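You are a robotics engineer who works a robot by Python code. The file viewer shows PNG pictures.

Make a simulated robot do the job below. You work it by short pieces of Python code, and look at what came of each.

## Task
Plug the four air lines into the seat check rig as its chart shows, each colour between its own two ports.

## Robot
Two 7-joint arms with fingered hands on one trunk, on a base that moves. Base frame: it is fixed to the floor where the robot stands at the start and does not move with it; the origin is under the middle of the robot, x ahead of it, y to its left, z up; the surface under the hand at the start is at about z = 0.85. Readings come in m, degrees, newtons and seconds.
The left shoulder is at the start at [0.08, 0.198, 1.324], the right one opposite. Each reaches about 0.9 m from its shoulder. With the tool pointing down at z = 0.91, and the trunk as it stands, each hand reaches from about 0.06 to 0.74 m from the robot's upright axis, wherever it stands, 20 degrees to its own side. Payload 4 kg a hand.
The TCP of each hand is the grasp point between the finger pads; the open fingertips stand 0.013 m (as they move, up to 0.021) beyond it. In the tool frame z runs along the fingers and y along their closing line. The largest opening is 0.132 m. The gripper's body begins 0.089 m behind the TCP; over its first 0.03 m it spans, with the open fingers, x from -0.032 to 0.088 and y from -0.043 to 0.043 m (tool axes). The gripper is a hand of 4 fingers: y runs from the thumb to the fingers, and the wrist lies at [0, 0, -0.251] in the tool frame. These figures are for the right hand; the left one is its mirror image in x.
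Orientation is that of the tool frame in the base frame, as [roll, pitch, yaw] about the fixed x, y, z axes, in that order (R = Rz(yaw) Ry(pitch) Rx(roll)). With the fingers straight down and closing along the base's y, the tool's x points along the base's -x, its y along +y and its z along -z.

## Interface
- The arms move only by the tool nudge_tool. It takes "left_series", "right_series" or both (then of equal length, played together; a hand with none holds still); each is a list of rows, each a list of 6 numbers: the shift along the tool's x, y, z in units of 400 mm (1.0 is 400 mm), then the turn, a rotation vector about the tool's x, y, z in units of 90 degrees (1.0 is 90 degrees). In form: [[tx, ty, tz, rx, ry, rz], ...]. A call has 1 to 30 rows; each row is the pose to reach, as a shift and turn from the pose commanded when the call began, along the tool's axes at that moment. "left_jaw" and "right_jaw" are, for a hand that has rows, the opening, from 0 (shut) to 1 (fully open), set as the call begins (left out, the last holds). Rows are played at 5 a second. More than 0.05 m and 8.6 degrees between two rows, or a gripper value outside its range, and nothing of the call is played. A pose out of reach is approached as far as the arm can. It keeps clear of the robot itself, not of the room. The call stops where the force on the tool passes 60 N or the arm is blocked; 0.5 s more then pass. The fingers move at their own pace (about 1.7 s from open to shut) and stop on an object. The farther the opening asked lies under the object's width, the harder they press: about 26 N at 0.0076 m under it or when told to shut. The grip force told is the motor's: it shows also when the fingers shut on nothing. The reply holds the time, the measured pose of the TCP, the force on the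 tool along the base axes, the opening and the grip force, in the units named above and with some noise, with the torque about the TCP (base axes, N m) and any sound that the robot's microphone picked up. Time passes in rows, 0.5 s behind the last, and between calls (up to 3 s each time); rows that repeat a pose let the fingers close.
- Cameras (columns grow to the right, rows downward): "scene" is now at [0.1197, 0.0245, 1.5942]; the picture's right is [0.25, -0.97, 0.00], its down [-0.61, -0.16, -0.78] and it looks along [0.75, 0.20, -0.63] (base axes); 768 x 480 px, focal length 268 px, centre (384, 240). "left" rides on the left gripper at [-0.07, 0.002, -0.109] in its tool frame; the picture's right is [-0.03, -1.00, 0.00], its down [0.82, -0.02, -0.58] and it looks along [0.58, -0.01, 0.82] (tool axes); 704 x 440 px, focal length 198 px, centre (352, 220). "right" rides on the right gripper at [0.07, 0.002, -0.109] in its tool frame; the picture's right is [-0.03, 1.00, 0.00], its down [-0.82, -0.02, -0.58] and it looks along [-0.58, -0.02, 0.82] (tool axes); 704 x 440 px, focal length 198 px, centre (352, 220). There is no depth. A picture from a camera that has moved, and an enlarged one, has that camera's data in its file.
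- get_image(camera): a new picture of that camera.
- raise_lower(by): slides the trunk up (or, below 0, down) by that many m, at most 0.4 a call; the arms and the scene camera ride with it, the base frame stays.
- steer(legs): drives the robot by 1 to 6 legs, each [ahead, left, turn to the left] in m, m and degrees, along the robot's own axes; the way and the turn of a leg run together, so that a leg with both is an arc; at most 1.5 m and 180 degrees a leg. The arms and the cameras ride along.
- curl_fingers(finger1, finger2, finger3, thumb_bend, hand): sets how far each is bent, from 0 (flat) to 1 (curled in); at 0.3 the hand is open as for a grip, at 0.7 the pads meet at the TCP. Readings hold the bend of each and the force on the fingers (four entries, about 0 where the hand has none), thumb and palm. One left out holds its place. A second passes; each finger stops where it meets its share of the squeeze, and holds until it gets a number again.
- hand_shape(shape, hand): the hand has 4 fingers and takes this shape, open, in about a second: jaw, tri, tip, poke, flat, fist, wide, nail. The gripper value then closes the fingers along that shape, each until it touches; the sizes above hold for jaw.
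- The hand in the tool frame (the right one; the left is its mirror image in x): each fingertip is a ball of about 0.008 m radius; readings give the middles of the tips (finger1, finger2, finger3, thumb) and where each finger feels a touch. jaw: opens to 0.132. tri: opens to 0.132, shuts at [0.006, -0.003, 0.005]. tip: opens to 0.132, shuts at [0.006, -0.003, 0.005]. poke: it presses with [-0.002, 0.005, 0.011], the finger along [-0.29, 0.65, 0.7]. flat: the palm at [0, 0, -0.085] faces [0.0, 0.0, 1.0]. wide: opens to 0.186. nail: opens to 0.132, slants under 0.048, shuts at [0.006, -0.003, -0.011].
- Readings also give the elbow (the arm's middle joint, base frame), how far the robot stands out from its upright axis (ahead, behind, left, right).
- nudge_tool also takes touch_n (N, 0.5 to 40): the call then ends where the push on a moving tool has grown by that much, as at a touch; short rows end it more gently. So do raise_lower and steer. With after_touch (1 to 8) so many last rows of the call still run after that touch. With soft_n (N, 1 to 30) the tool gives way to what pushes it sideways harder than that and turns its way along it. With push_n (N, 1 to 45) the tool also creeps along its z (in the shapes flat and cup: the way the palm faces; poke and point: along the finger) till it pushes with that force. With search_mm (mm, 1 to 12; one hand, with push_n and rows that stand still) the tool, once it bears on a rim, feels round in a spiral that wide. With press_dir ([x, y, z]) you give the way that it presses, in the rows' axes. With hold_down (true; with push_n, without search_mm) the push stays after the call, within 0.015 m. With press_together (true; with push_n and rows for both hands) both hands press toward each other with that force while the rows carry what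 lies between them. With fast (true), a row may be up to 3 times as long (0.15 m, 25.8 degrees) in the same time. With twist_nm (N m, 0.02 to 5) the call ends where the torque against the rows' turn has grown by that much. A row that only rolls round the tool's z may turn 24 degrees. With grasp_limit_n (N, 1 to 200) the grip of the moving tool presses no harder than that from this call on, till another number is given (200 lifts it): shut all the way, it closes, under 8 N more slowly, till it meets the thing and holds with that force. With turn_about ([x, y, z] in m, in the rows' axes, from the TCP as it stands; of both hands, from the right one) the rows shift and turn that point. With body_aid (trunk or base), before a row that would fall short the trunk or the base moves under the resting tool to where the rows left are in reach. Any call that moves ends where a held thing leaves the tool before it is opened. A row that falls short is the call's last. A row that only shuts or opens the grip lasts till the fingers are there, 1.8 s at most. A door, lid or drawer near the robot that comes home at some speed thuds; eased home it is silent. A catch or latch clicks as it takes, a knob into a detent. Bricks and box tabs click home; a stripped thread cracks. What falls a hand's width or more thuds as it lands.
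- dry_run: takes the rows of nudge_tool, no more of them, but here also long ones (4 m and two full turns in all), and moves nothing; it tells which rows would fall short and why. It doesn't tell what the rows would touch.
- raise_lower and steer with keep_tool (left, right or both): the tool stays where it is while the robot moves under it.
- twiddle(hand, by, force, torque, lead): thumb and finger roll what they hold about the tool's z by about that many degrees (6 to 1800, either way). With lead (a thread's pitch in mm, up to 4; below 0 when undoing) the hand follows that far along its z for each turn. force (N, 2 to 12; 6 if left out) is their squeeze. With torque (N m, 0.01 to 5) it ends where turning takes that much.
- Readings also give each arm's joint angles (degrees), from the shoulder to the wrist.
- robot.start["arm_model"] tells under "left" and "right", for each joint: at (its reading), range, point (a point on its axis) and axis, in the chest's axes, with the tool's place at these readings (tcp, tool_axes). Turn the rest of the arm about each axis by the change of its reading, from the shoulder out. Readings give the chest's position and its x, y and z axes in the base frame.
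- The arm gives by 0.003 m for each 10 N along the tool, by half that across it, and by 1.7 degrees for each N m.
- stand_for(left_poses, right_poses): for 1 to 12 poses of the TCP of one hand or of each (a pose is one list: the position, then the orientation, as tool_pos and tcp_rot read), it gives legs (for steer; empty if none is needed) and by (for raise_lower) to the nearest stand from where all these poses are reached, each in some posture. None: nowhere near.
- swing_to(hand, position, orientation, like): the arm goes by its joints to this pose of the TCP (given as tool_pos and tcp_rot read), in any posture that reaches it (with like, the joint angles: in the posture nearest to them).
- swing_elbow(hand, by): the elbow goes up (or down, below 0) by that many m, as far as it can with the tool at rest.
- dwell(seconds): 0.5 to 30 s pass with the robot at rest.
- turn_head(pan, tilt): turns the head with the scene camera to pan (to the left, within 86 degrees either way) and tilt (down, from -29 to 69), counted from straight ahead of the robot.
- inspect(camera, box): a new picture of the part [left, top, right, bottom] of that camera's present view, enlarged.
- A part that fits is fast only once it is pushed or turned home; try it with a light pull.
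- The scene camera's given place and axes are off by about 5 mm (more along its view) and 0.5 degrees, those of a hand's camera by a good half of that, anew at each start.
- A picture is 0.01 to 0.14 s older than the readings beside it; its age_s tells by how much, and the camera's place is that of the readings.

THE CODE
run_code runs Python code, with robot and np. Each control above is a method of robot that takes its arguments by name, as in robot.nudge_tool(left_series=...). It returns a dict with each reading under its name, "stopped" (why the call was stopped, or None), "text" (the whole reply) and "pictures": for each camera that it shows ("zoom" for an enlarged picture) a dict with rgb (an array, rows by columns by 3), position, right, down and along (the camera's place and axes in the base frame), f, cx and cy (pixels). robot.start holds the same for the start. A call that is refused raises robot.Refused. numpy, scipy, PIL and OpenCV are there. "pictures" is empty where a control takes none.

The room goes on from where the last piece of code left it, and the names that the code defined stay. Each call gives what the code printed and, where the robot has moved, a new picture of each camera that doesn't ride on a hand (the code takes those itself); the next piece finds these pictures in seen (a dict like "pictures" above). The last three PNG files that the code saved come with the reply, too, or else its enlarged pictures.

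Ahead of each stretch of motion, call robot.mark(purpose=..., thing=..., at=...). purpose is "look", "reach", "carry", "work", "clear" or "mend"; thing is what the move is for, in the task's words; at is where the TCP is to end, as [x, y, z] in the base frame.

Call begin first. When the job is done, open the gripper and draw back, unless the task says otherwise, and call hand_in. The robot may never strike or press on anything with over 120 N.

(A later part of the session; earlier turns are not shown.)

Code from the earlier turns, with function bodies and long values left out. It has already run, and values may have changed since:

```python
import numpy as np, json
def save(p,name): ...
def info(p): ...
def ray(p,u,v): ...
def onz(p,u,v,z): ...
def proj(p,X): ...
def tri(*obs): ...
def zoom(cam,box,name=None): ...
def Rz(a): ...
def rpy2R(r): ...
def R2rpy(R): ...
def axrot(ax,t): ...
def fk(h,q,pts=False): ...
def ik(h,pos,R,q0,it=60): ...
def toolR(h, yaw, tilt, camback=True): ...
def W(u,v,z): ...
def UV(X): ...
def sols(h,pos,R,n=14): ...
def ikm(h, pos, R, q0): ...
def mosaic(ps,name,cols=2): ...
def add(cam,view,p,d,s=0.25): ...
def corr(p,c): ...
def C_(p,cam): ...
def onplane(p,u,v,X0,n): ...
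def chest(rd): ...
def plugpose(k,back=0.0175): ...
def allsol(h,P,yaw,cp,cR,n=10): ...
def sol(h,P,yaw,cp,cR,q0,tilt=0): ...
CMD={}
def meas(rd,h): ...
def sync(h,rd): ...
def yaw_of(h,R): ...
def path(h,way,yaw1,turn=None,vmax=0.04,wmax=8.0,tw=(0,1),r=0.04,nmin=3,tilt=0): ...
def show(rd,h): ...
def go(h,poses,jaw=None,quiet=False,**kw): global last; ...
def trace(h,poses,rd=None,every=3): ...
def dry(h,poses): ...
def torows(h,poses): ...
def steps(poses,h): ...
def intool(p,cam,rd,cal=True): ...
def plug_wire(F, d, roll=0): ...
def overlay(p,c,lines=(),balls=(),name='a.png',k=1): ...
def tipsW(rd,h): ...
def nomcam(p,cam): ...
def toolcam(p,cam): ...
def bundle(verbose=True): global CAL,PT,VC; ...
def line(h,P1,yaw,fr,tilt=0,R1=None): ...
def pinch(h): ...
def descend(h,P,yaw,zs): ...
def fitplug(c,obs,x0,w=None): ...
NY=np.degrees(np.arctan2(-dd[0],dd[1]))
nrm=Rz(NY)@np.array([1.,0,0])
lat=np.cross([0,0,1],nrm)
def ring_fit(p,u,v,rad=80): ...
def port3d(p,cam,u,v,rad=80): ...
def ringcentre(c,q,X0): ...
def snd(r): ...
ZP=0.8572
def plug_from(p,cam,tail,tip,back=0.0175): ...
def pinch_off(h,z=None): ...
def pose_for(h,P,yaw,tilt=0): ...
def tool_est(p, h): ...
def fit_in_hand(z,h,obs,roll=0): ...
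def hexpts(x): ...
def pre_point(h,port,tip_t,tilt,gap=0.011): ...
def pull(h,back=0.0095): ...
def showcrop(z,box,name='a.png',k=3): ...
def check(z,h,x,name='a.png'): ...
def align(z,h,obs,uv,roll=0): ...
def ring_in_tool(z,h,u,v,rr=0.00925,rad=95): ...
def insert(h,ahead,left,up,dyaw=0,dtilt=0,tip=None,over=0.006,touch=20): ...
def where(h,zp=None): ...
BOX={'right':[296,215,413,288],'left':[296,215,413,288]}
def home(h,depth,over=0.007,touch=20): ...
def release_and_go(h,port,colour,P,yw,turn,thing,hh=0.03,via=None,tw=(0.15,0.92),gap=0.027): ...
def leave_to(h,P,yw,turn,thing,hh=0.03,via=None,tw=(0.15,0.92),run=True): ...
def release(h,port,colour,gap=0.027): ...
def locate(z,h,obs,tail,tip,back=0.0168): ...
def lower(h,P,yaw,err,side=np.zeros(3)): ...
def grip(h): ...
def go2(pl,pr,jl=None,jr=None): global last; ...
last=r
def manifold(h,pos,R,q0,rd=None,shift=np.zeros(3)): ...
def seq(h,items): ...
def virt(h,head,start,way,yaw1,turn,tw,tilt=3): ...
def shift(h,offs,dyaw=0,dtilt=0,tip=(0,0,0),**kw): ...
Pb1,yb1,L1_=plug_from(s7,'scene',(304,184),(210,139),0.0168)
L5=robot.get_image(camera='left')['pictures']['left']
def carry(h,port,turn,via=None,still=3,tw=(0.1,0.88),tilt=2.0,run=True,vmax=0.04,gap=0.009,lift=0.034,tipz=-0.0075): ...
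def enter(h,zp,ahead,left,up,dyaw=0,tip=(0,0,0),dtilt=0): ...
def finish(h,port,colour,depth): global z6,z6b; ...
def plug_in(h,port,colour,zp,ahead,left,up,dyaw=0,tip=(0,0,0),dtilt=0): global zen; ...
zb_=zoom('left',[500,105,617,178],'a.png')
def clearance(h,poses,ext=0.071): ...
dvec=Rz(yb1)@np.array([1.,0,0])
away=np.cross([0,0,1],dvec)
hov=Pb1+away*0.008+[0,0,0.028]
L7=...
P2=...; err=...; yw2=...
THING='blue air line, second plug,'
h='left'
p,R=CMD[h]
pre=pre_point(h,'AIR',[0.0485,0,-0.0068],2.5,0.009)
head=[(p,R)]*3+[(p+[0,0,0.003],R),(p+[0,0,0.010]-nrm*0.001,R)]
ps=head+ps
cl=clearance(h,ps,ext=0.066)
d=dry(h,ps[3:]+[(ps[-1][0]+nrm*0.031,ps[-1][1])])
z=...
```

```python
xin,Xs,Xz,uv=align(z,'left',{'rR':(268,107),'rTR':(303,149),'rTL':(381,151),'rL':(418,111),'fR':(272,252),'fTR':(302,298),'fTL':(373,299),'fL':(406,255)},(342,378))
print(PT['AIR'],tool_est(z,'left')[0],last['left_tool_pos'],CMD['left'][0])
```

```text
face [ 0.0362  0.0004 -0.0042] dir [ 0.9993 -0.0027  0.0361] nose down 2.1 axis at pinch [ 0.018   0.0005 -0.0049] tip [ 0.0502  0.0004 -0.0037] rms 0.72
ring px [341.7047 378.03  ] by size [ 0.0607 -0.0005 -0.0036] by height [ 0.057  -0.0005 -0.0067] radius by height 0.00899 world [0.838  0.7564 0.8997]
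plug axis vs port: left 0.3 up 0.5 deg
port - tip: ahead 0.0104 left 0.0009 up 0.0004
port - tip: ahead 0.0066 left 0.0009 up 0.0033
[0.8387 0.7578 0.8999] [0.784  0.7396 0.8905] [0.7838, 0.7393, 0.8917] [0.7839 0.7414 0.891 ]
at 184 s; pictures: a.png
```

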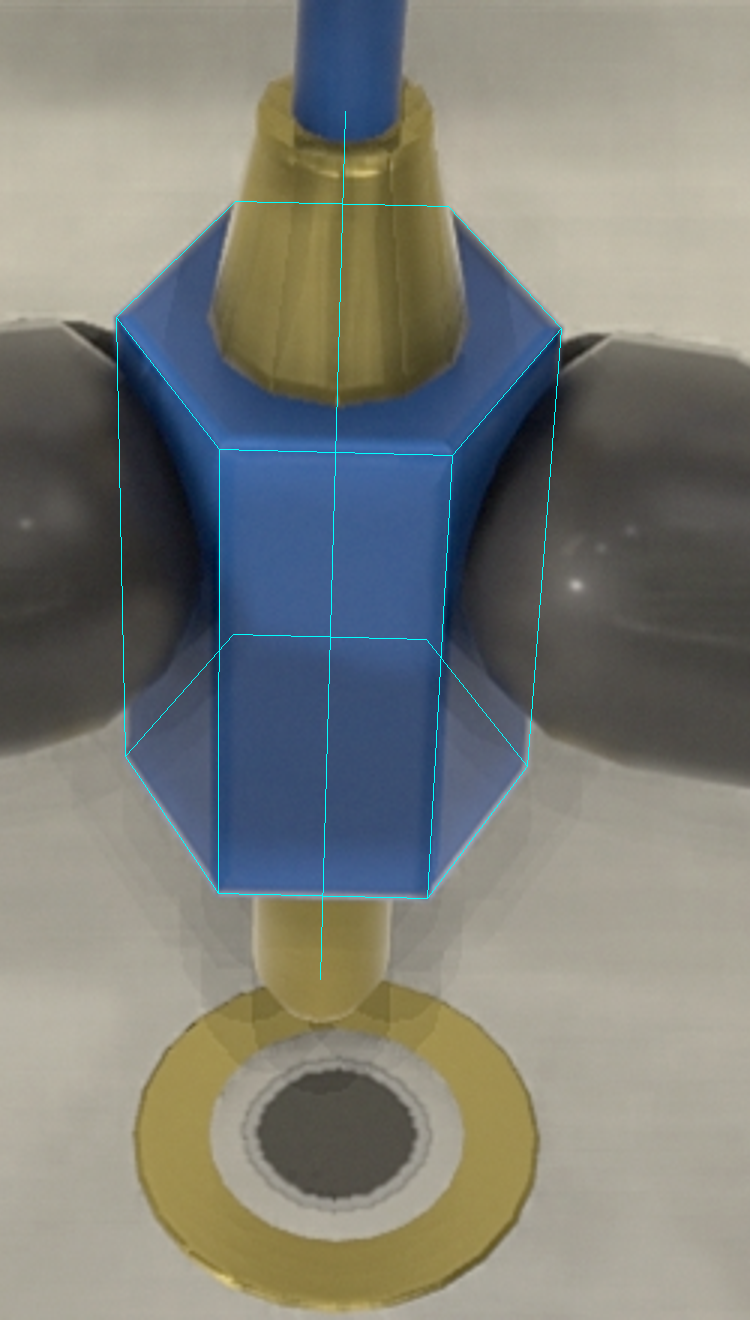

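```python
ok=plug_in('left','AIR','blue',z,0.0102,0.0004,0.0007,tip=hexpts(xin)['tip'])
```

```text
t 186.8 stopped stopped in row 9 (left hand): the force on the tool changed by as much as was asked; the commanded pose now lies on the row's line, as far along as the tool got | pinch [0.812  0.7496 0.9035] uv [0.9957 0.4795 0.9035] yaw 16.8 rot [-179.6, -2.7, 16.8]
  F [-0.4, 0.7, -0.9] T [0.0, 0.01, 0.03] gap 0.0006 grip 25.9 ff [0.1, 23.1, 23.9, 0.0, 0.1, 0.0] q [15.3, 14.7, 44.1, 46.2, 134.7, 128.0, 28.5]
  tips [[-0.0182, 0.0044, -0.0093], [0.0175, 0.0131, -0.0121], [0.0181, -0.0127, -0.0112], [-0.0177, -0.008, -0.0096]] cmd-meas [0. 0. 0.]
  extra {'left_touch': [None, [0.0186, 0.0071, -0.0056], [0.019, -0.0065, -0.0064], None], "left joints allow a turn about the tool's z of": [210.0, -150.0], 'stopped in row 9 (left hand)': "the force on the tool changed by as much as was asked; the commanded pose now lies on the row's line, as far along as the tool got"}
depth 0.0030  tip moved left 0.0016 up 0.0008 F along -0.2
t 189.1 stopped stopped in row 9 (left hand): the force on the tool changed by as much as was asked; the commanded pose now lies on the row's line, as far along as the tool got | pinch [0.8232 0.7517 0.9032] uv [1.007  0.4781 0.9032] yaw 16.9 rot [-179.7, -2.7, 16.9]
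  F [-5.7, 0.1, 0.7] T [0.01, -0.07, 0.05] gap 0.0005 grip 26.0 ff [0.1, 25.0, 25.8, 0.0, 0.0, 0.1] q [15.1, 17.7, 41.7, 44.7, 135.6, 126.5, 29.7]
  tips [[-0.0182, 0.0044, -0.0093], [0.0175, 0.0131, -0.0121], [0.0181, -0.0127, -0.0112], [-0.0178, -0.0072, -0.0098]] cmd-meas [0. 0. 0.]
  extra {'left_touch': [None, [0.0191, 0.0081, -0.007], [0.0188, -0.0061, -0.0074], None], "left joints allow a turn about the tool's z of": [210.0, -150.0], 'heard': 'snap', 'stopped in row 9 (left hand)': "the force on the tool changed by as much as was asked; the commanded pose now lies on the row's line, as far along as the tool got"}
advance 0.0113 of 0.0110 F along -5.4 ['heard: snap']
t 190.2 stopped None | pinch [0.8229 0.7516 0.9035] uv [1.0067 0.4782 0.9035] yaw 16.8 rot [-179.7, -2.5, 16.8]
  F [5.3, 2.1, -1.6] T [-0.03, 0.1, 0.05] gap 0.0008 grip 25.8 ff [0.0, 24.9, 25.5, 0.0, 0.0, 0.1] q [15.1, 17.1, 42.4, 44.9, 135.2, 127.1, 29.2]
  tips [[-0.0182, 0.0044, -0.0093], [0.0175, 0.0131, -0.0121], [0.0181, -0.0127, -0.0112], [-0.0178, -0.0072, -0.0098]] cmd-meas [-0.0031 -0.001  -0.0004]
  extra {'left_mean force': [4.89, 1.24, -0.39], 'left_touch': [None, [0.0203, 0.008, -0.0074], [0.0197, -0.0069, -0.0067], None], 'right_mean force': [-0.19, -0.16, 0.39], "left joints allow a turn about the tool's z of": [210.0, -150.0]}
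moved -0.0003 F along 5.0 []
at 190 s; pictures: scene, a.png, b.png, c.png
```

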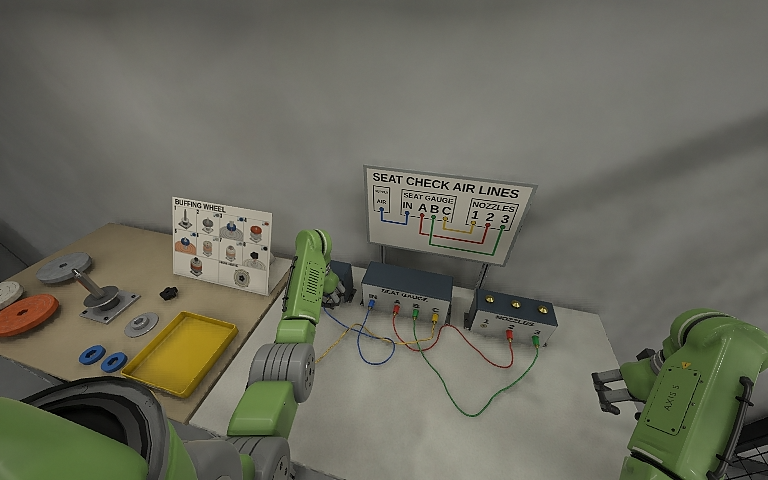

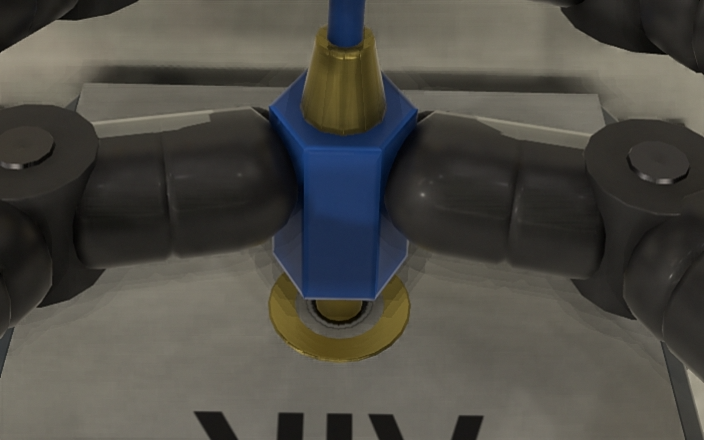

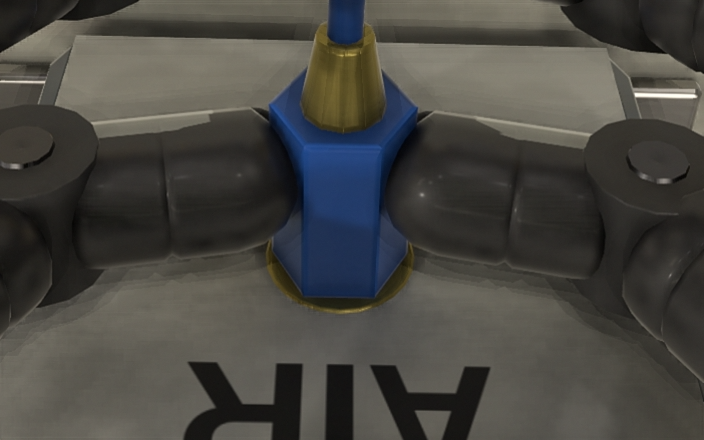

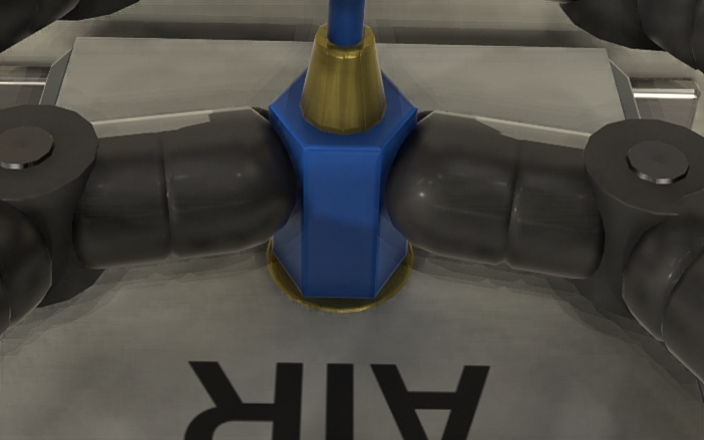

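```python
for p_,uv in ((L5,(597,163)),(L7,(636,183))): print(UV(onz(C_(p_,'left'),*uv,ZP)))
print(UV(PT['y1b']))
Py,yy_,L_=plug_from(L7,'left',(636,183),(674,208),0.0163); print(UV(Py),yy_-NY,L_)
P,yw=plugpose('y1',0.0163)
ps=path('left',[pinch('left')-nrm*0.015+[0,0,0.048],W(0.85,0.52,0.93),W(0.76,0.53,0.90),P+[0,0,0.036]],yw,turn=156,tw=(0.15,0.95))
print(steps(ps,'left'),clearance('left',ps)[:8]); d=dry('left',ps+[pose_for('left',P,yw)])
zz=zoom('left',[60,0,360,188],'a.png')
zs=zoom('scene',[290,290,450,390],'b.png')
```

```text
[0.7365 0.5063 0.8572]
[0.7391 0.5065 0.8572]
[0.7332 0.5098 0.8579]
[0.7242 0.5166 0.8572] 146.1142941184864 0.050778883782391496
(np.float64(0.028366493795157374), np.float64(7.695748146456618)) [0.013 0.029 0.042 0.048 0.053 0.057 0.061 0.066]
25 rows: every row is in reach
at 190 s; pictures: scene, a.png, b.png
```

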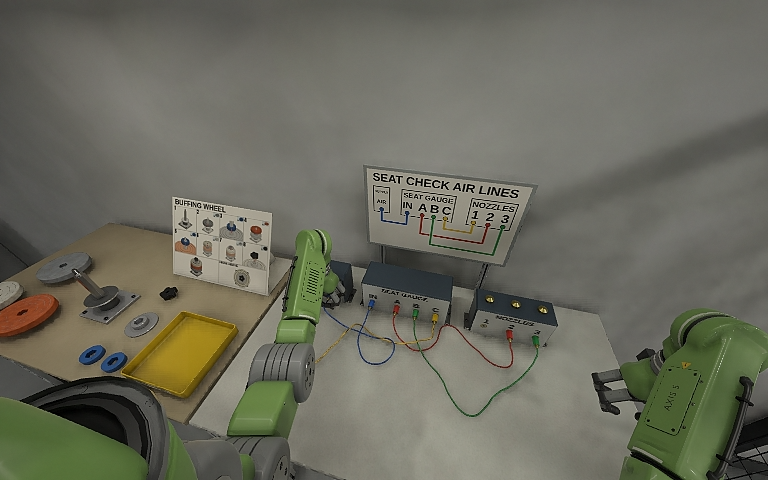

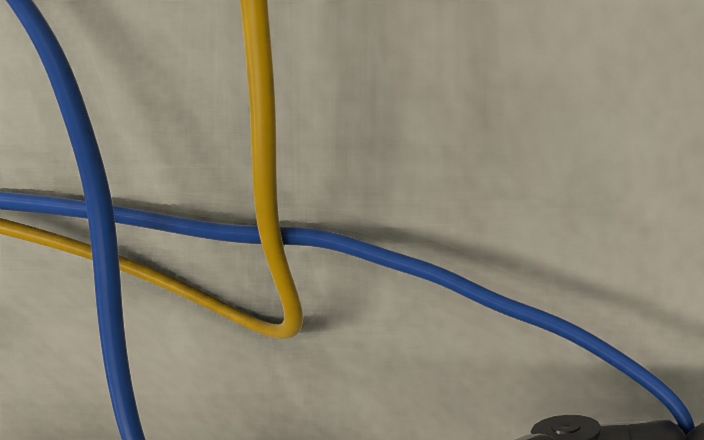

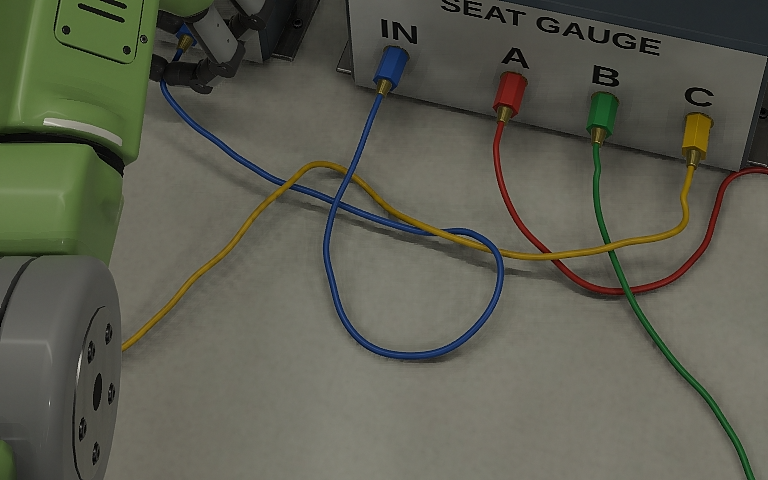

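```python
r=release('left','AIR','blue',gap=0.028)
Ph=(P+Py)/2; yh=yw-3
ps=path('left',[pinch('left')-nrm*0.015+[0,0,0.048],W(0.85,0.52,0.93),W(0.76,0.53,0.90),Ph+[0,0,0.036]],yh,turn=156,tw=(0.15,0.95))
d=dry('left',ps)
if 'every row' in d['text']:
    robot.mark(purpose='reach',thing='yellow air line, second plug',at=pose_for('left',Ph,yh)[0].tolist())
    r=go('left',ps)
    L9=robot.get_image(camera='left')['pictures']['left']; save(L9,'a.png')
    z=zoom('left',[252,150,462,281],'b.png')
    zs=zoom('scene',[290,270,450,370],'c.png')
```

```text
gap 0.0246 [0.1, -0.8, -0.3] [0.1, 0.0, 0.1, 0.0, 0.0, 0.1]
23 rows: every row is in reach
t 196.2 stopped None | pinch [0.5404 0.7049 0.8929] uv [0.7229 0.5161 0.8929] yaw 169.8 rot [180.0, 0.0, 169.8]
  F [0.6, 0.1, 0.3] T [-0.03, 0.0, 0.02] gap 0.0286 grip 0.0 ff [0.0, 0.0, 0.0, 0.1, 0.0, 0.1] q [32.6, -23.4, 44.3, 97.4, 105.1, 164.7, 134.8]
  tips [[-0.0173, 0.0225, -0.0102], [0.0186, 0.0217, -0.0101], [0.018, -0.023, -0.011], [-0.018, -0.022, -0.0112]] cmd-meas [-0.002  -0.0005  0.0005]
  extra {"left joints allow a turn about the tool's z of": [90.0, -30.0]}
at 196 s; pictures: scene, a.png, b.png, c.png
```

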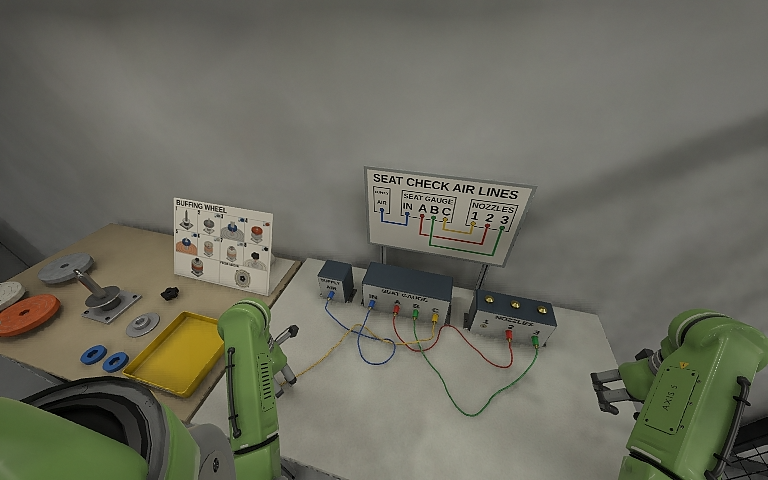

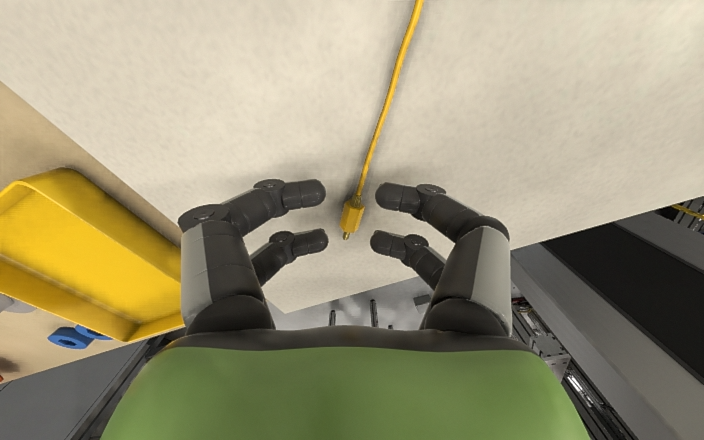

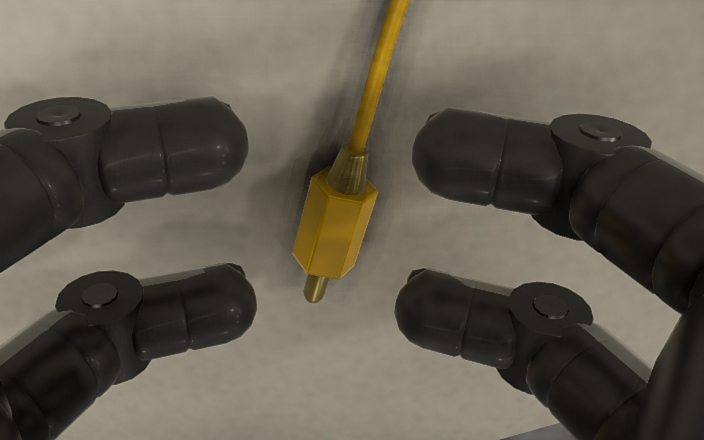

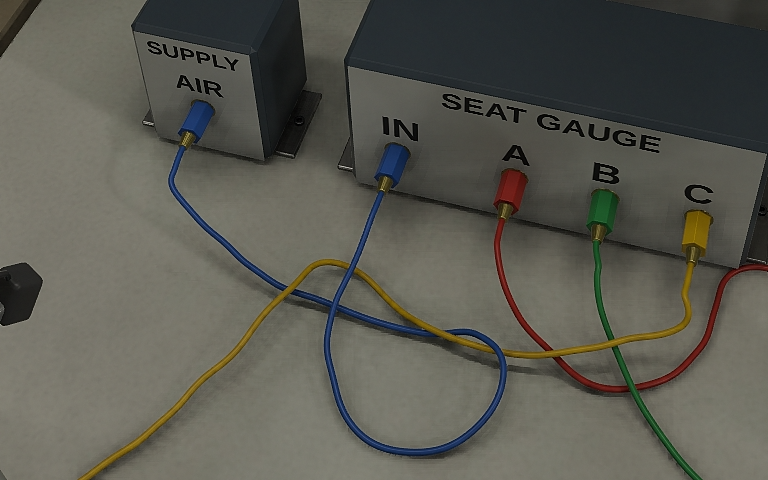

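```python
P2,yw2,err=locate(z,'left',{'rR':(311,177),'rTR':(325,196),'rTL':(362,203),'rL':(378,191),'fR':(293,254),'fTR':(307,273),'fTL':(340,279),'fL':(357,265)},(357,150),(313,297),back=0.0163); print(UV(P2),yw2-NY,err)
r=lower('left',P2,yw2,err)
z=zoom('left',[252,160,462,291],'a.png')
```

```text
face [0.0352 0.0003 0.0281] dir [0.9848 0.1725 0.0179] nose down 1.0 axis at pinch [ 0.018  -0.0028  0.0278] tip [0.049  0.0027 0.0283] rms 0.61
flat fit [0.5415 0.7029 0.8572] yaw 159.5 ends yaw 157.8 rms 1.24 free fit z 0.8546
[0.7234 0.5138 0.8572] 141.97455205729054 [-0.0015 -0.0008  0.0002]
(np.float64(0.006765229773528885), np.float64(6.490742667293273))
13 rows: every row is in reach
t 199.6 stopped stopped in row 13 (left hand): the force on the tool changed by as much as was asked; the commanded pose now lies on the row's line, as far along as the tool got | pinch [0.5398 0.7036 0.8569] uv [0.7219 0.515  0.8569] yaw 158.5 rot [-179.8, -0.3, 158.5]
  F [1.6, 0.4, 2.0] T [0.04, -0.02, 0.01] gap 0.0284 grip 0.3 ff [1.0, 0.3, 0.0, 0.2, 0.2, 0.0] q [31.8, -20.2, 33.1, 100.6, 117.6, 150.5, 136.9]
  tips [[-0.0177, 0.0228, -0.0106], [0.0186, 0.0217, -0.0101], [0.018, -0.023, -0.011], [-0.0191, -0.0214, -0.0106]] cmd-meas [0. 0. 0.]
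  extra {'left_touch': [[-0.0211, 0.0186, -0.0034], None, None, None], "left joints allow a turn about the tool's z of": [230.0, -40.0], 'stopped in row 13 (left hand)': "the force on the tool changed by as much as was asked; the commanded pose now lies on the row's line, as far along as the tool got"}
at 200 s; pictures: scene, a.png
```

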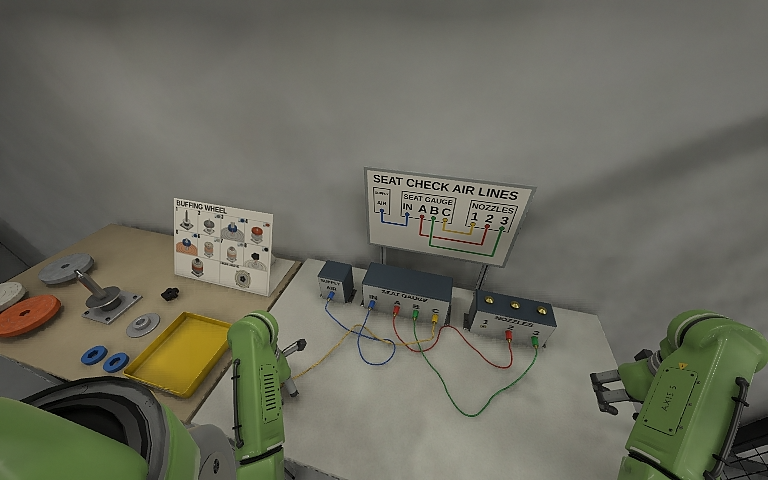

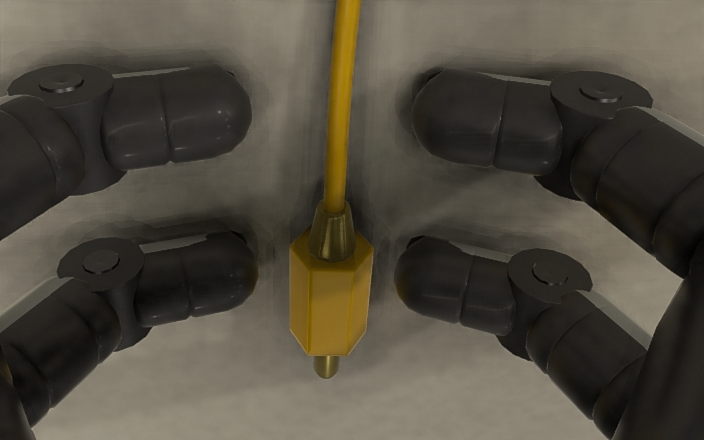

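```python
h='left'; THING='yellow air line, second plug,'
r=grip(h)
p,R=CMD[h]; pre=pre_point(h,'1',[0.0485,0,-0.0068],2.5,0.009)
head=[(p,R)]*3+[(p+[0,0,0.003],R),(p+[0,0,0.010],R)]
CMD[h]=head[-1]; P0=pinch(h)
mid=W(0.81,0.10,pre[2])
ps=path(h,[P0+W(0.002,-0.008,0.022),W(0.745,0.39,0.897),W(0.765,0.23,0.902),mid],NY,turn=-142,tw=(0.03,1.0),tilt=2.5,r=0.06); CMD[h]=(p,R); ps=head+ps
print(len(ps),steps(ps,h)); d=dry(h,ps[3:]+[pose_for(h,pre-nrm*0.05,NY,2.5),pose_for(h,pre+nrm*0.031,NY,2.5)])
if 'every row' in d['text'] and len(ps)<=30:
    robot.mark(purpose='carry',thing=THING+' to port 1',at=pose_for(h,pre,NY,2.5)[0].tolist())
    r=go(h,ps)
    L10=robot.get_image(camera='left')['pictures']['left']; save(L10,'a.png')
    zs=zoom('scene',[310,285,502,405],'b.png')
```

```text
t 200.8 stopped None | pinch [0.5405 0.7036 0.8574] uv [0.7226 0.5148 0.8574] yaw 158.5 rot [-179.8, -0.4, 158.5]
  F [-0.3, 0.4, 2.0] T [-0.01, -0.01, 0.0] gap 0.0087 grip 0.0 ff [0.8, 0.3, 0.1, 0.0, 0.7, 0.0] q [31.8, -20.3, 33.2, 100.6, 117.4, 150.6, 136.9]
  tips [[-0.0183, 0.0074, -0.0111], [0.0179, 0.0159, -0.0108], [0.0171, -0.016, -0.0109], [-0.0176, -0.0103, -0.0104]] cmd-meas [ 0.0003  0.0003 -0.0001]
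  extra {'left_mean force': [-0.04, -0.18, 1.24], 'left_touch': [[-0.0181, 0.0072, -0.0029], None, None, [-0.018, -0.0098, -0.0029]], 'right_mean force': [-0.17, 0.43, 0.06], "left joints allow a turn about the tool's z of": [230.0, -40.0]}
26 (np.float64(0.029442665389964394), np.float64(7.606180205442073))
25 rows: every row is in reach
t 207.9 stopped None | pinch [0.7455 0.3328 0.9049] uv [0.8102 0.1003 0.9049] yaw 17.0 rot [179.8, -2.6, 17.0]
  F [0.5, 0.9, -0.7] T [-0.03, 0.01, 0.03] gap 0.0003 grip 25.9 ff [0.1, 24.3, 24.7, 0.0, 0.0, 0.1] q [-38.7, -13.7, 52.2, 75.9, 119.5, 146.5, 68.6]
  tips [[-0.0182, 0.0035, -0.0117], [0.0182, 0.0113, -0.0113], [0.018, -0.0126, -0.0123], [-0.0184, -0.0061, -0.0114]] cmd-meas [-0.0003  0.0004 -0.0013]
  extra {'left_touch': [None, [0.0193, 0.0066, -0.0075], [0.019, -0.0079, -0.0073], None], "left joints allow a turn about the tool's z of": [260.0, -120.0]}
at 210 s; pictures: scene, a.png, b.png
```

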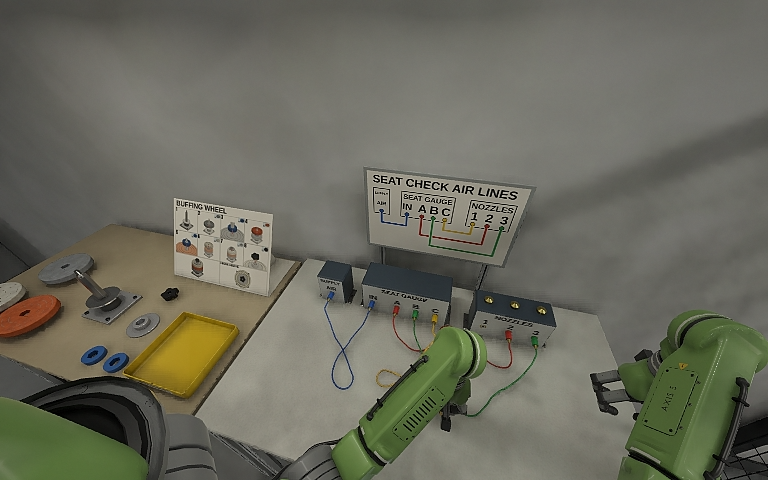

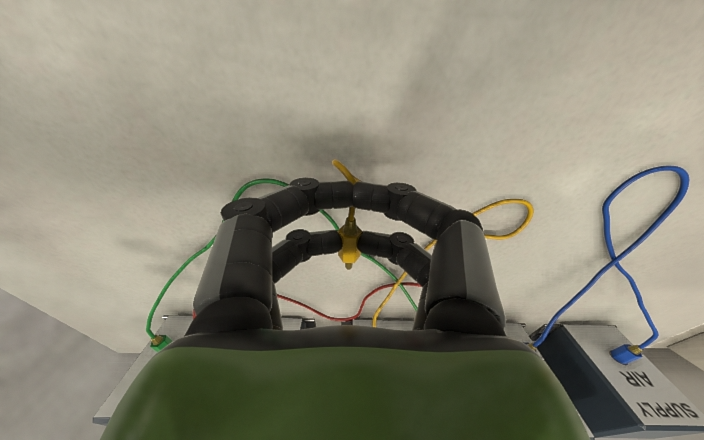

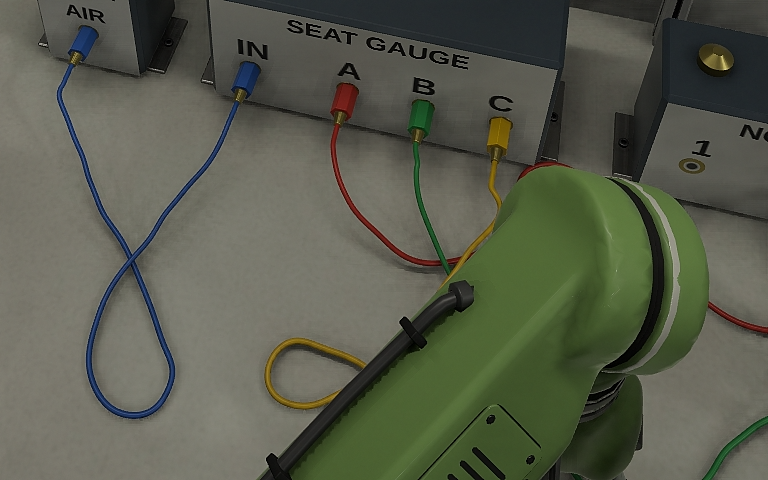

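```python
ps=path(h,[pre-nrm*0.05,pre],NY,tilt=2.5,vmax=0.035)
d=dry(h,ps+[(ps[-1][0]+nrm*0.033,ps[-1][1])])
if 'every row' in d['text']:
    r=go(h,ps)
    L11=robot.get_image(camera='left')['pictures']['left']; save(L11,'a.png')
    z=zoom('left',BOX['left'],'b.png')
```

```text
9 rows: every row is in reach
t 215.7 stopped None | pinch [0.9385 0.2873 0.9074] uv [0.9815 0.0003 0.9074] yaw 16.7 rot [180.0, -2.7, 16.7]
  F [0.0, 1.0, -0.7] T [0.02, 0.02, 0.0] gap 0.0003 grip 26.4 ff [0.0, 24.2, 24.6, 0.0, 0.0, 0.0] q [-36.0, 42.0, 16.1, 39.6, 139.0, 117.3, 85.6]
  tips [[-0.0182, 0.0035, -0.0117], [0.0182, 0.0113, -0.0113], [0.018, -0.0126, -0.0123], [-0.0184, -0.0061, -0.0114]] cmd-meas [ 0.001  -0.0004 -0.0038]
  extra {'left_touch': [None, [0.0187, 0.0073, -0.0073], [0.0184, -0.0073, -0.0067], None], "left joints allow a turn about the tool's z of": [260.0, -80.0]}
at 217 s; pictures: scene, a.png, b.png
```

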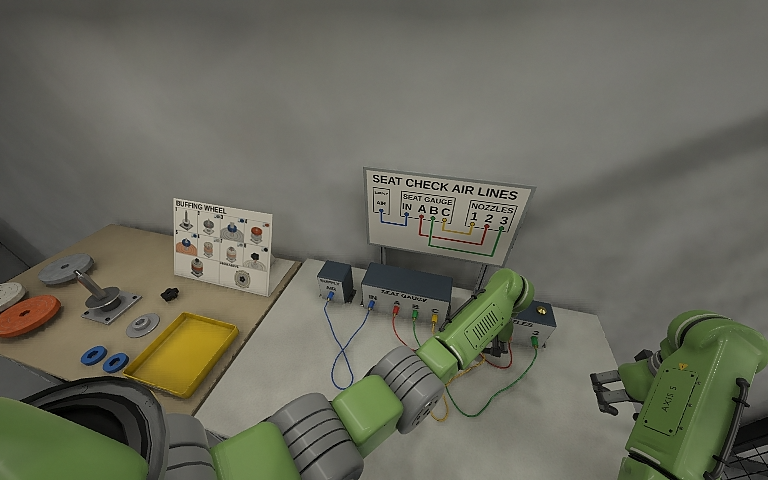

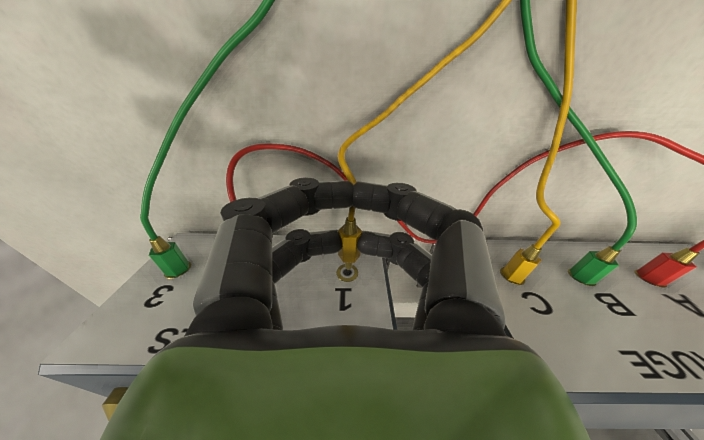

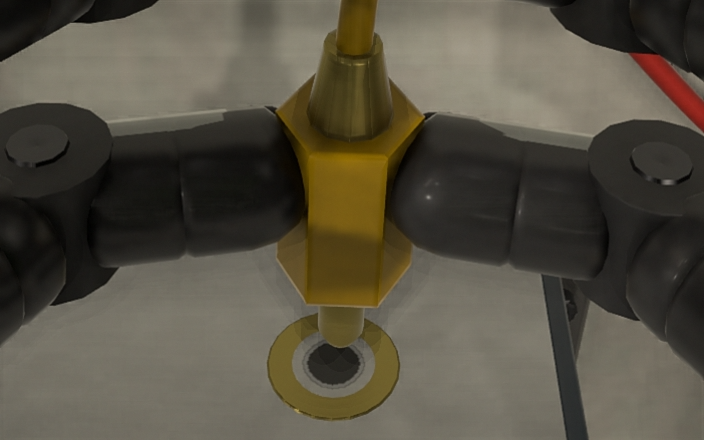

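```python
xin,Xs,Xz,uv=align(z,'left',{'rR':(275,111),'rTR':(309,153),'rTL':(388,156),'rL':(425,116),'fR':(276,257),'fTR':(306,304),'fTL':(378,307),'fL':(412,261)},(333.5,364))
print(PT['1'],tool_est(z,'left')[0],last['left_tool_pos'],CMD['left'][0],last['chest position'],last['trunk travel left (down, up)'])
```

```text
face [ 0.0358 -0.0002 -0.0057] dir [0.9995 0.0035 0.0303] nose down 1.7 axis at pinch [ 0.018  -0.0003 -0.0062] tip [ 0.0498 -0.0002 -0.0053] rms 0.84
ring px [333.1267 363.0598] by size [ 0.0613  0.0007 -0.0006] by height [ 0.0575  0.0007 -0.0037] radius by height 0.00899 world [0.9762 0.2972 0.8997]
plug axis vs port: left -0.3 up 1.0 deg
port - tip: ahead 0.0117 left -0.0009 up -0.0041
port - tip: ahead 0.0078 left -0.0009 up -0.0012
[0.9776 0.2976 0.8999] [0.9211 0.2815 0.8932] [0.9219, 0.2816, 0.8948] [0.9229 0.2812 0.891 ] [0.343, 0.2509, 1.3239] [-0.733, 0.107]
at 217 s; pictures: a.png
```

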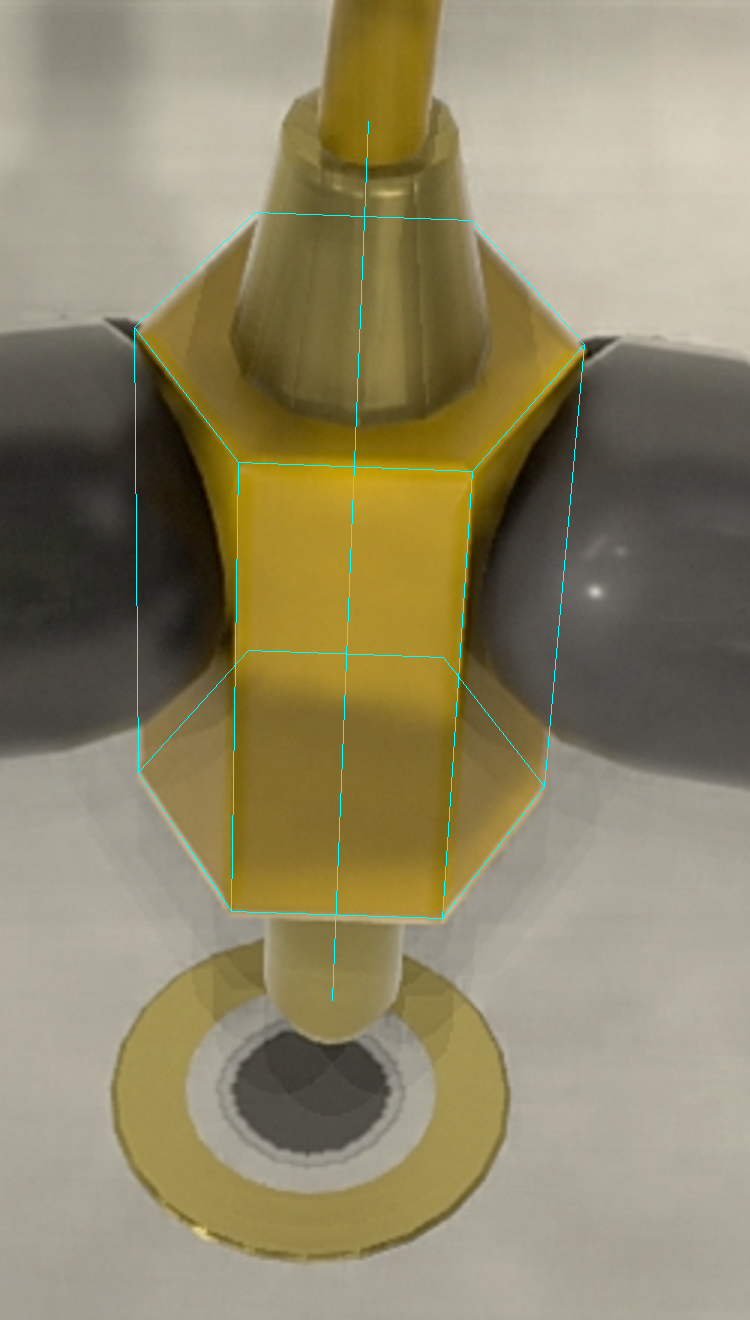

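```python
r=shift('left',[(0.002,-0.0003,-0.001),(0.0045,-0.0006,-0.0022),(0.007,-0.0007,-0.0028)],tip=hexpts(xin)['tip'])
z=zoom('left',BOX['left'],'b.png')
```

```text
t 222.4 stopped None | pinch [0.9456 0.2889 0.9032] uv [ 0.9887 -0.0002  0.9032] yaw 16.7 rot [180.0, -2.8, 16.7]
  F [-0.9, 0.6, -1.9] T [0.03, -0.01, 0.01] gap 0.0003 grip 26.0 ff [0.1, 24.2, 24.7, 0.0, 0.1, 0.0] q [-35.7, 44.9, 13.5, 37.5, 140.5, 114.5, 86.8]
  tips [[-0.0182, 0.0035, -0.0117], [0.0182, 0.0113, -0.0113], [0.018, -0.0126, -0.0123], [-0.0184, -0.0061, -0.0114]] cmd-meas [ 0.0008 -0.0007 -0.0023]
  extra {'left_touch': [None, [0.0193, 0.0071, -0.0066], [0.0196, -0.0083, -0.0073], None], "left joints allow a turn about the tool's z of": [260.0, -80.0]}
at 223 s; pictures: scene, b.png
```

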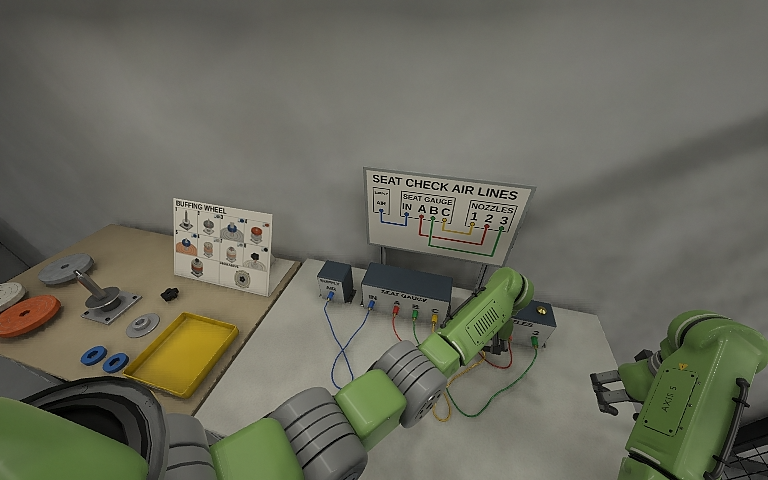

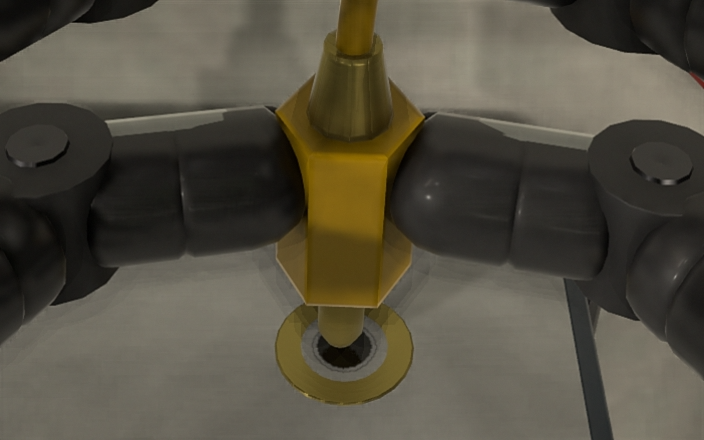

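```python
xin,Xs,Xz,uv=align(z,'left',{'rR':(275,111),'rTR':(309,153),'rTL':(388,156),'rL':(425,116),'fR':(276,257),'fTR':(306,304),'fTL':(378,307),'fL':(412,261)},(344,348))
te,Re=tool_est(z,'left'); dl=Re@(Xs-hexpts(xin)['tip']); a_,l_,u_=dl@nrm,dl@lat,dl[2]+0.0003; print(a_,l_,u_)
if abs(l_)<0.0016 and abs(u_)<0.002 and 0.001<a_<0.008:
    ok=plug_in('left','1','yellow',z,a_,l_*0.8,u_*0.7+0.0003,tip=hexpts(xin)['tip'])
```

```text
face [ 0.0358 -0.0002 -0.0057] dir [0.9995 0.0035 0.0303] nose down 1.7 axis at pinch [ 0.018  -0.0003 -0.0062] tip [ 0.0498 -0.0002 -0.0053] rms 0.84
ring px [343.7901 345.8934] by size [ 0.0536 -0.0006 -0.0041] by height [ 0.0497 -0.0006 -0.0074] radius by height 0.00896 world [0.976  0.2976 0.8997]
plug axis vs port: left -0.2 up 1.1 deg
port - tip: ahead 0.0038 left 0.0005 up -0.0010
port - tip: ahead -0.0002 left 0.0004 up 0.0022
0.0038446057349408123 0.00047793280290778684 -0.0007026806311356045
t 225.6 stopped stopped in row 6 (left hand): the force on the tool changed by as much as was asked; the commanded pose now lies on the row's line, as far along as the tool got | pinch [0.9523 0.2918 0.9029] uv [0.996  0.0006 0.9029] yaw 16.8 rot [180.0, -2.8, 16.8]
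  F [0.0, 1.4, 0.0] T [-0.01, 0.02, 0.02] gap 0.0002 grip 26.1 ff [0.0, 24.1, 25.4, 0.0, 0.0, 0.0] q [-35.3, 47.7, 11.4, 35.5, 141.6, 112.4, 87.7]
  tips [[-0.0188, 0.004, -0.0111], [0.0182, 0.0113, -0.0113], [0.018, -0.0126, -0.0123], [-0.0184, -0.0061, -0.0114]] cmd-meas [0. 0. 0.]
  extra {'left_touch': [None, [0.0189, 0.0057, -0.0069], [0.0186, -0.0079, -0.0065], None], "left joints allow a turn about the tool's z of": [260.0, -80.0], 'stopped in row 6 (left hand)': "the force on the tool changed by as much as was asked; the commanded pose now lies on the row's line, as far along as the tool got"}
depth 0.0033  tip moved left 0.0005 up 0.0000 F along 0.4
t 228.9 stopped stopped in row 8 (left hand): the force on the tool changed by as much as was asked; the commanded pose now lies on the row's line, as far along as the tool got | pinch [0.9615 0.2929 0.9032] uv [ 1.0051 -0.001   0.9032] yaw 17.0 rot [179.8, -2.9, 17.0]
  F [0.6, 1.2, 1.4] T [-0.02, -0.03, 0.08] gap 0.0 grip 25.8 ff [0.0, 24.8, 27.4, 0.1, 0.0, 0.1] q [-34.9, 51.5, 8.4, 32.6, 143.2, 109.5, 89.2]
  tips [[-0.0176, 0.0029, -0.0106], [0.0182, 0.0113, -0.0113], [0.018, -0.0131, -0.0103], [-0.0184, -0.0061, -0.0114]] cmd-meas [0. 0. 0.]
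  extra {'left_touch': [None, [0.0177, 0.0065, -0.0071], [0.0187, -0.0082, -0.0069], None], "left joints allow a turn about the tool's z of": [260.0, -80.0], 'heard': 'snap', 'stopped in row 8 (left hand)': "the force on the tool changed by as much as was asked; the commanded pose now lies on the row's line, as far along as the tool got"}
advance 0.0091 of 0.0107 F along 0.9 ['heard: snap']
t 230.9 stopped None | pinch [0.9598 0.2934 0.9019] uv [ 1.0036 -0.0001  0.9019] yaw 16.8 rot [179.9, -2.5, 16.8]
  F [3.0, 1.7, -0.4] T [-0.03, 0.08, 0.0] gap 0.0 grip 25.8 ff [0.0, 24.9, 26.5, 0.0, 0.0, 0.1] q [-34.8, 51.1, 8.9, 32.9, 142.9, 110.3, 88.5]
  tips [[-0.0176, 0.0029, -0.0106], [0.0182, 0.0113, -0.0113], [0.018, -0.0131, -0.0103], [-0.0184, -0.0061, -0.0114]] cmd-meas [ 0.0006 -0.0009  0.0012]
  extra {'left_mean force': [3.98, 2.17, -0.15], 'left_touch': [None, [0.0191, 0.0063, -0.0066], [0.0193, -0.0084, -0.0068], None], 'right_mean force': [0.11, 0.26, -0.31], "left joints allow a turn about the tool's z of": [260.0, -80.0]}
moved -0.0016 F along 4.4 []
at 232 s; pictures: scene, a.png, b.png, c.png
```

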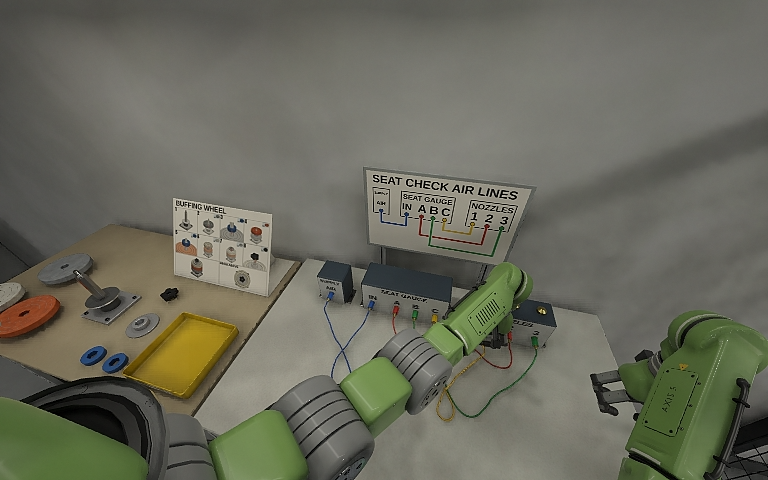

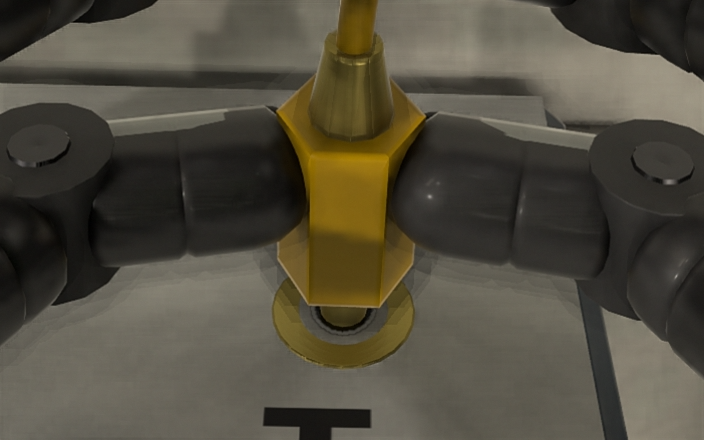

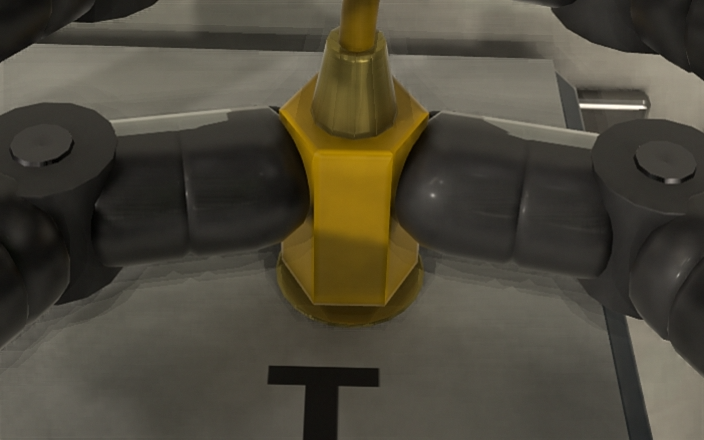

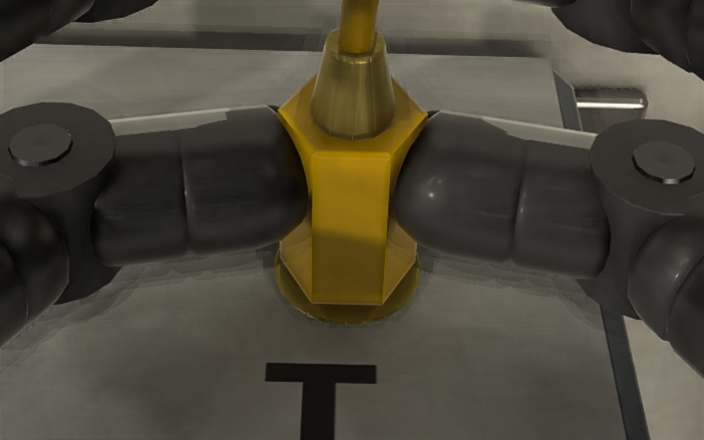

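```python
p,R=CMD['left']; p0=meas(last,'left')[0]
robot.mark(purpose='work',thing='press the yellow plug flush in port 1',at=(p0+nrm*0.002).tolist())
r=go('left',[(p+nrm*f,R) for f in (0.002,0.004,0.006,0.0075,0.009,0.010,0.010,0.010)],touch_n=30)
print('advance %.4f'%((meas(r,'left')[0]-p0)@nrm),'F along',np.array(r['left_ft_force'])@nrm,snd(r))
zz=zoom('left',BOX['left'],'a.png')
```

```text
t 233.9 stopped None | pinch [0.9626 0.2926 0.9022] uv [ 1.0061 -0.0016  0.9022] yaw 17.0 rot [179.9, -2.5, 17.0]
  F [-16.0, -1.7, 4.7] T [0.05, -0.21, 0.1] gap 0.0 grip 26.4 ff [0.1, 24.4, 28.1, 0.0, 0.0, 0.0] q [-34.6, 55.1, 5.3, 29.8, 144.7, 107.1, 90.1]
  tips [[-0.0176, 0.0029, -0.0106], [0.0182, 0.0113, -0.0113], [0.018, -0.0131, -0.0103], [-0.0184, -0.0061, -0.0114]] cmd-meas [0.0074 0.0028 0.0009]
  extra {'left_mean force': [-16.74, -1.14, 4.04], 'left_touch': [None, [0.0182, 0.0062, -0.0075], [0.0182, -0.0078, -0.0075], None], 'right_mean force': [-0.17, -0.35, -0.36], "left joints allow a turn about the tool's z of": [260.0, -80.0]}
advance 0.0025 F along -15.814665784893418 []
at 235 s; pictures: scene, a.png
```

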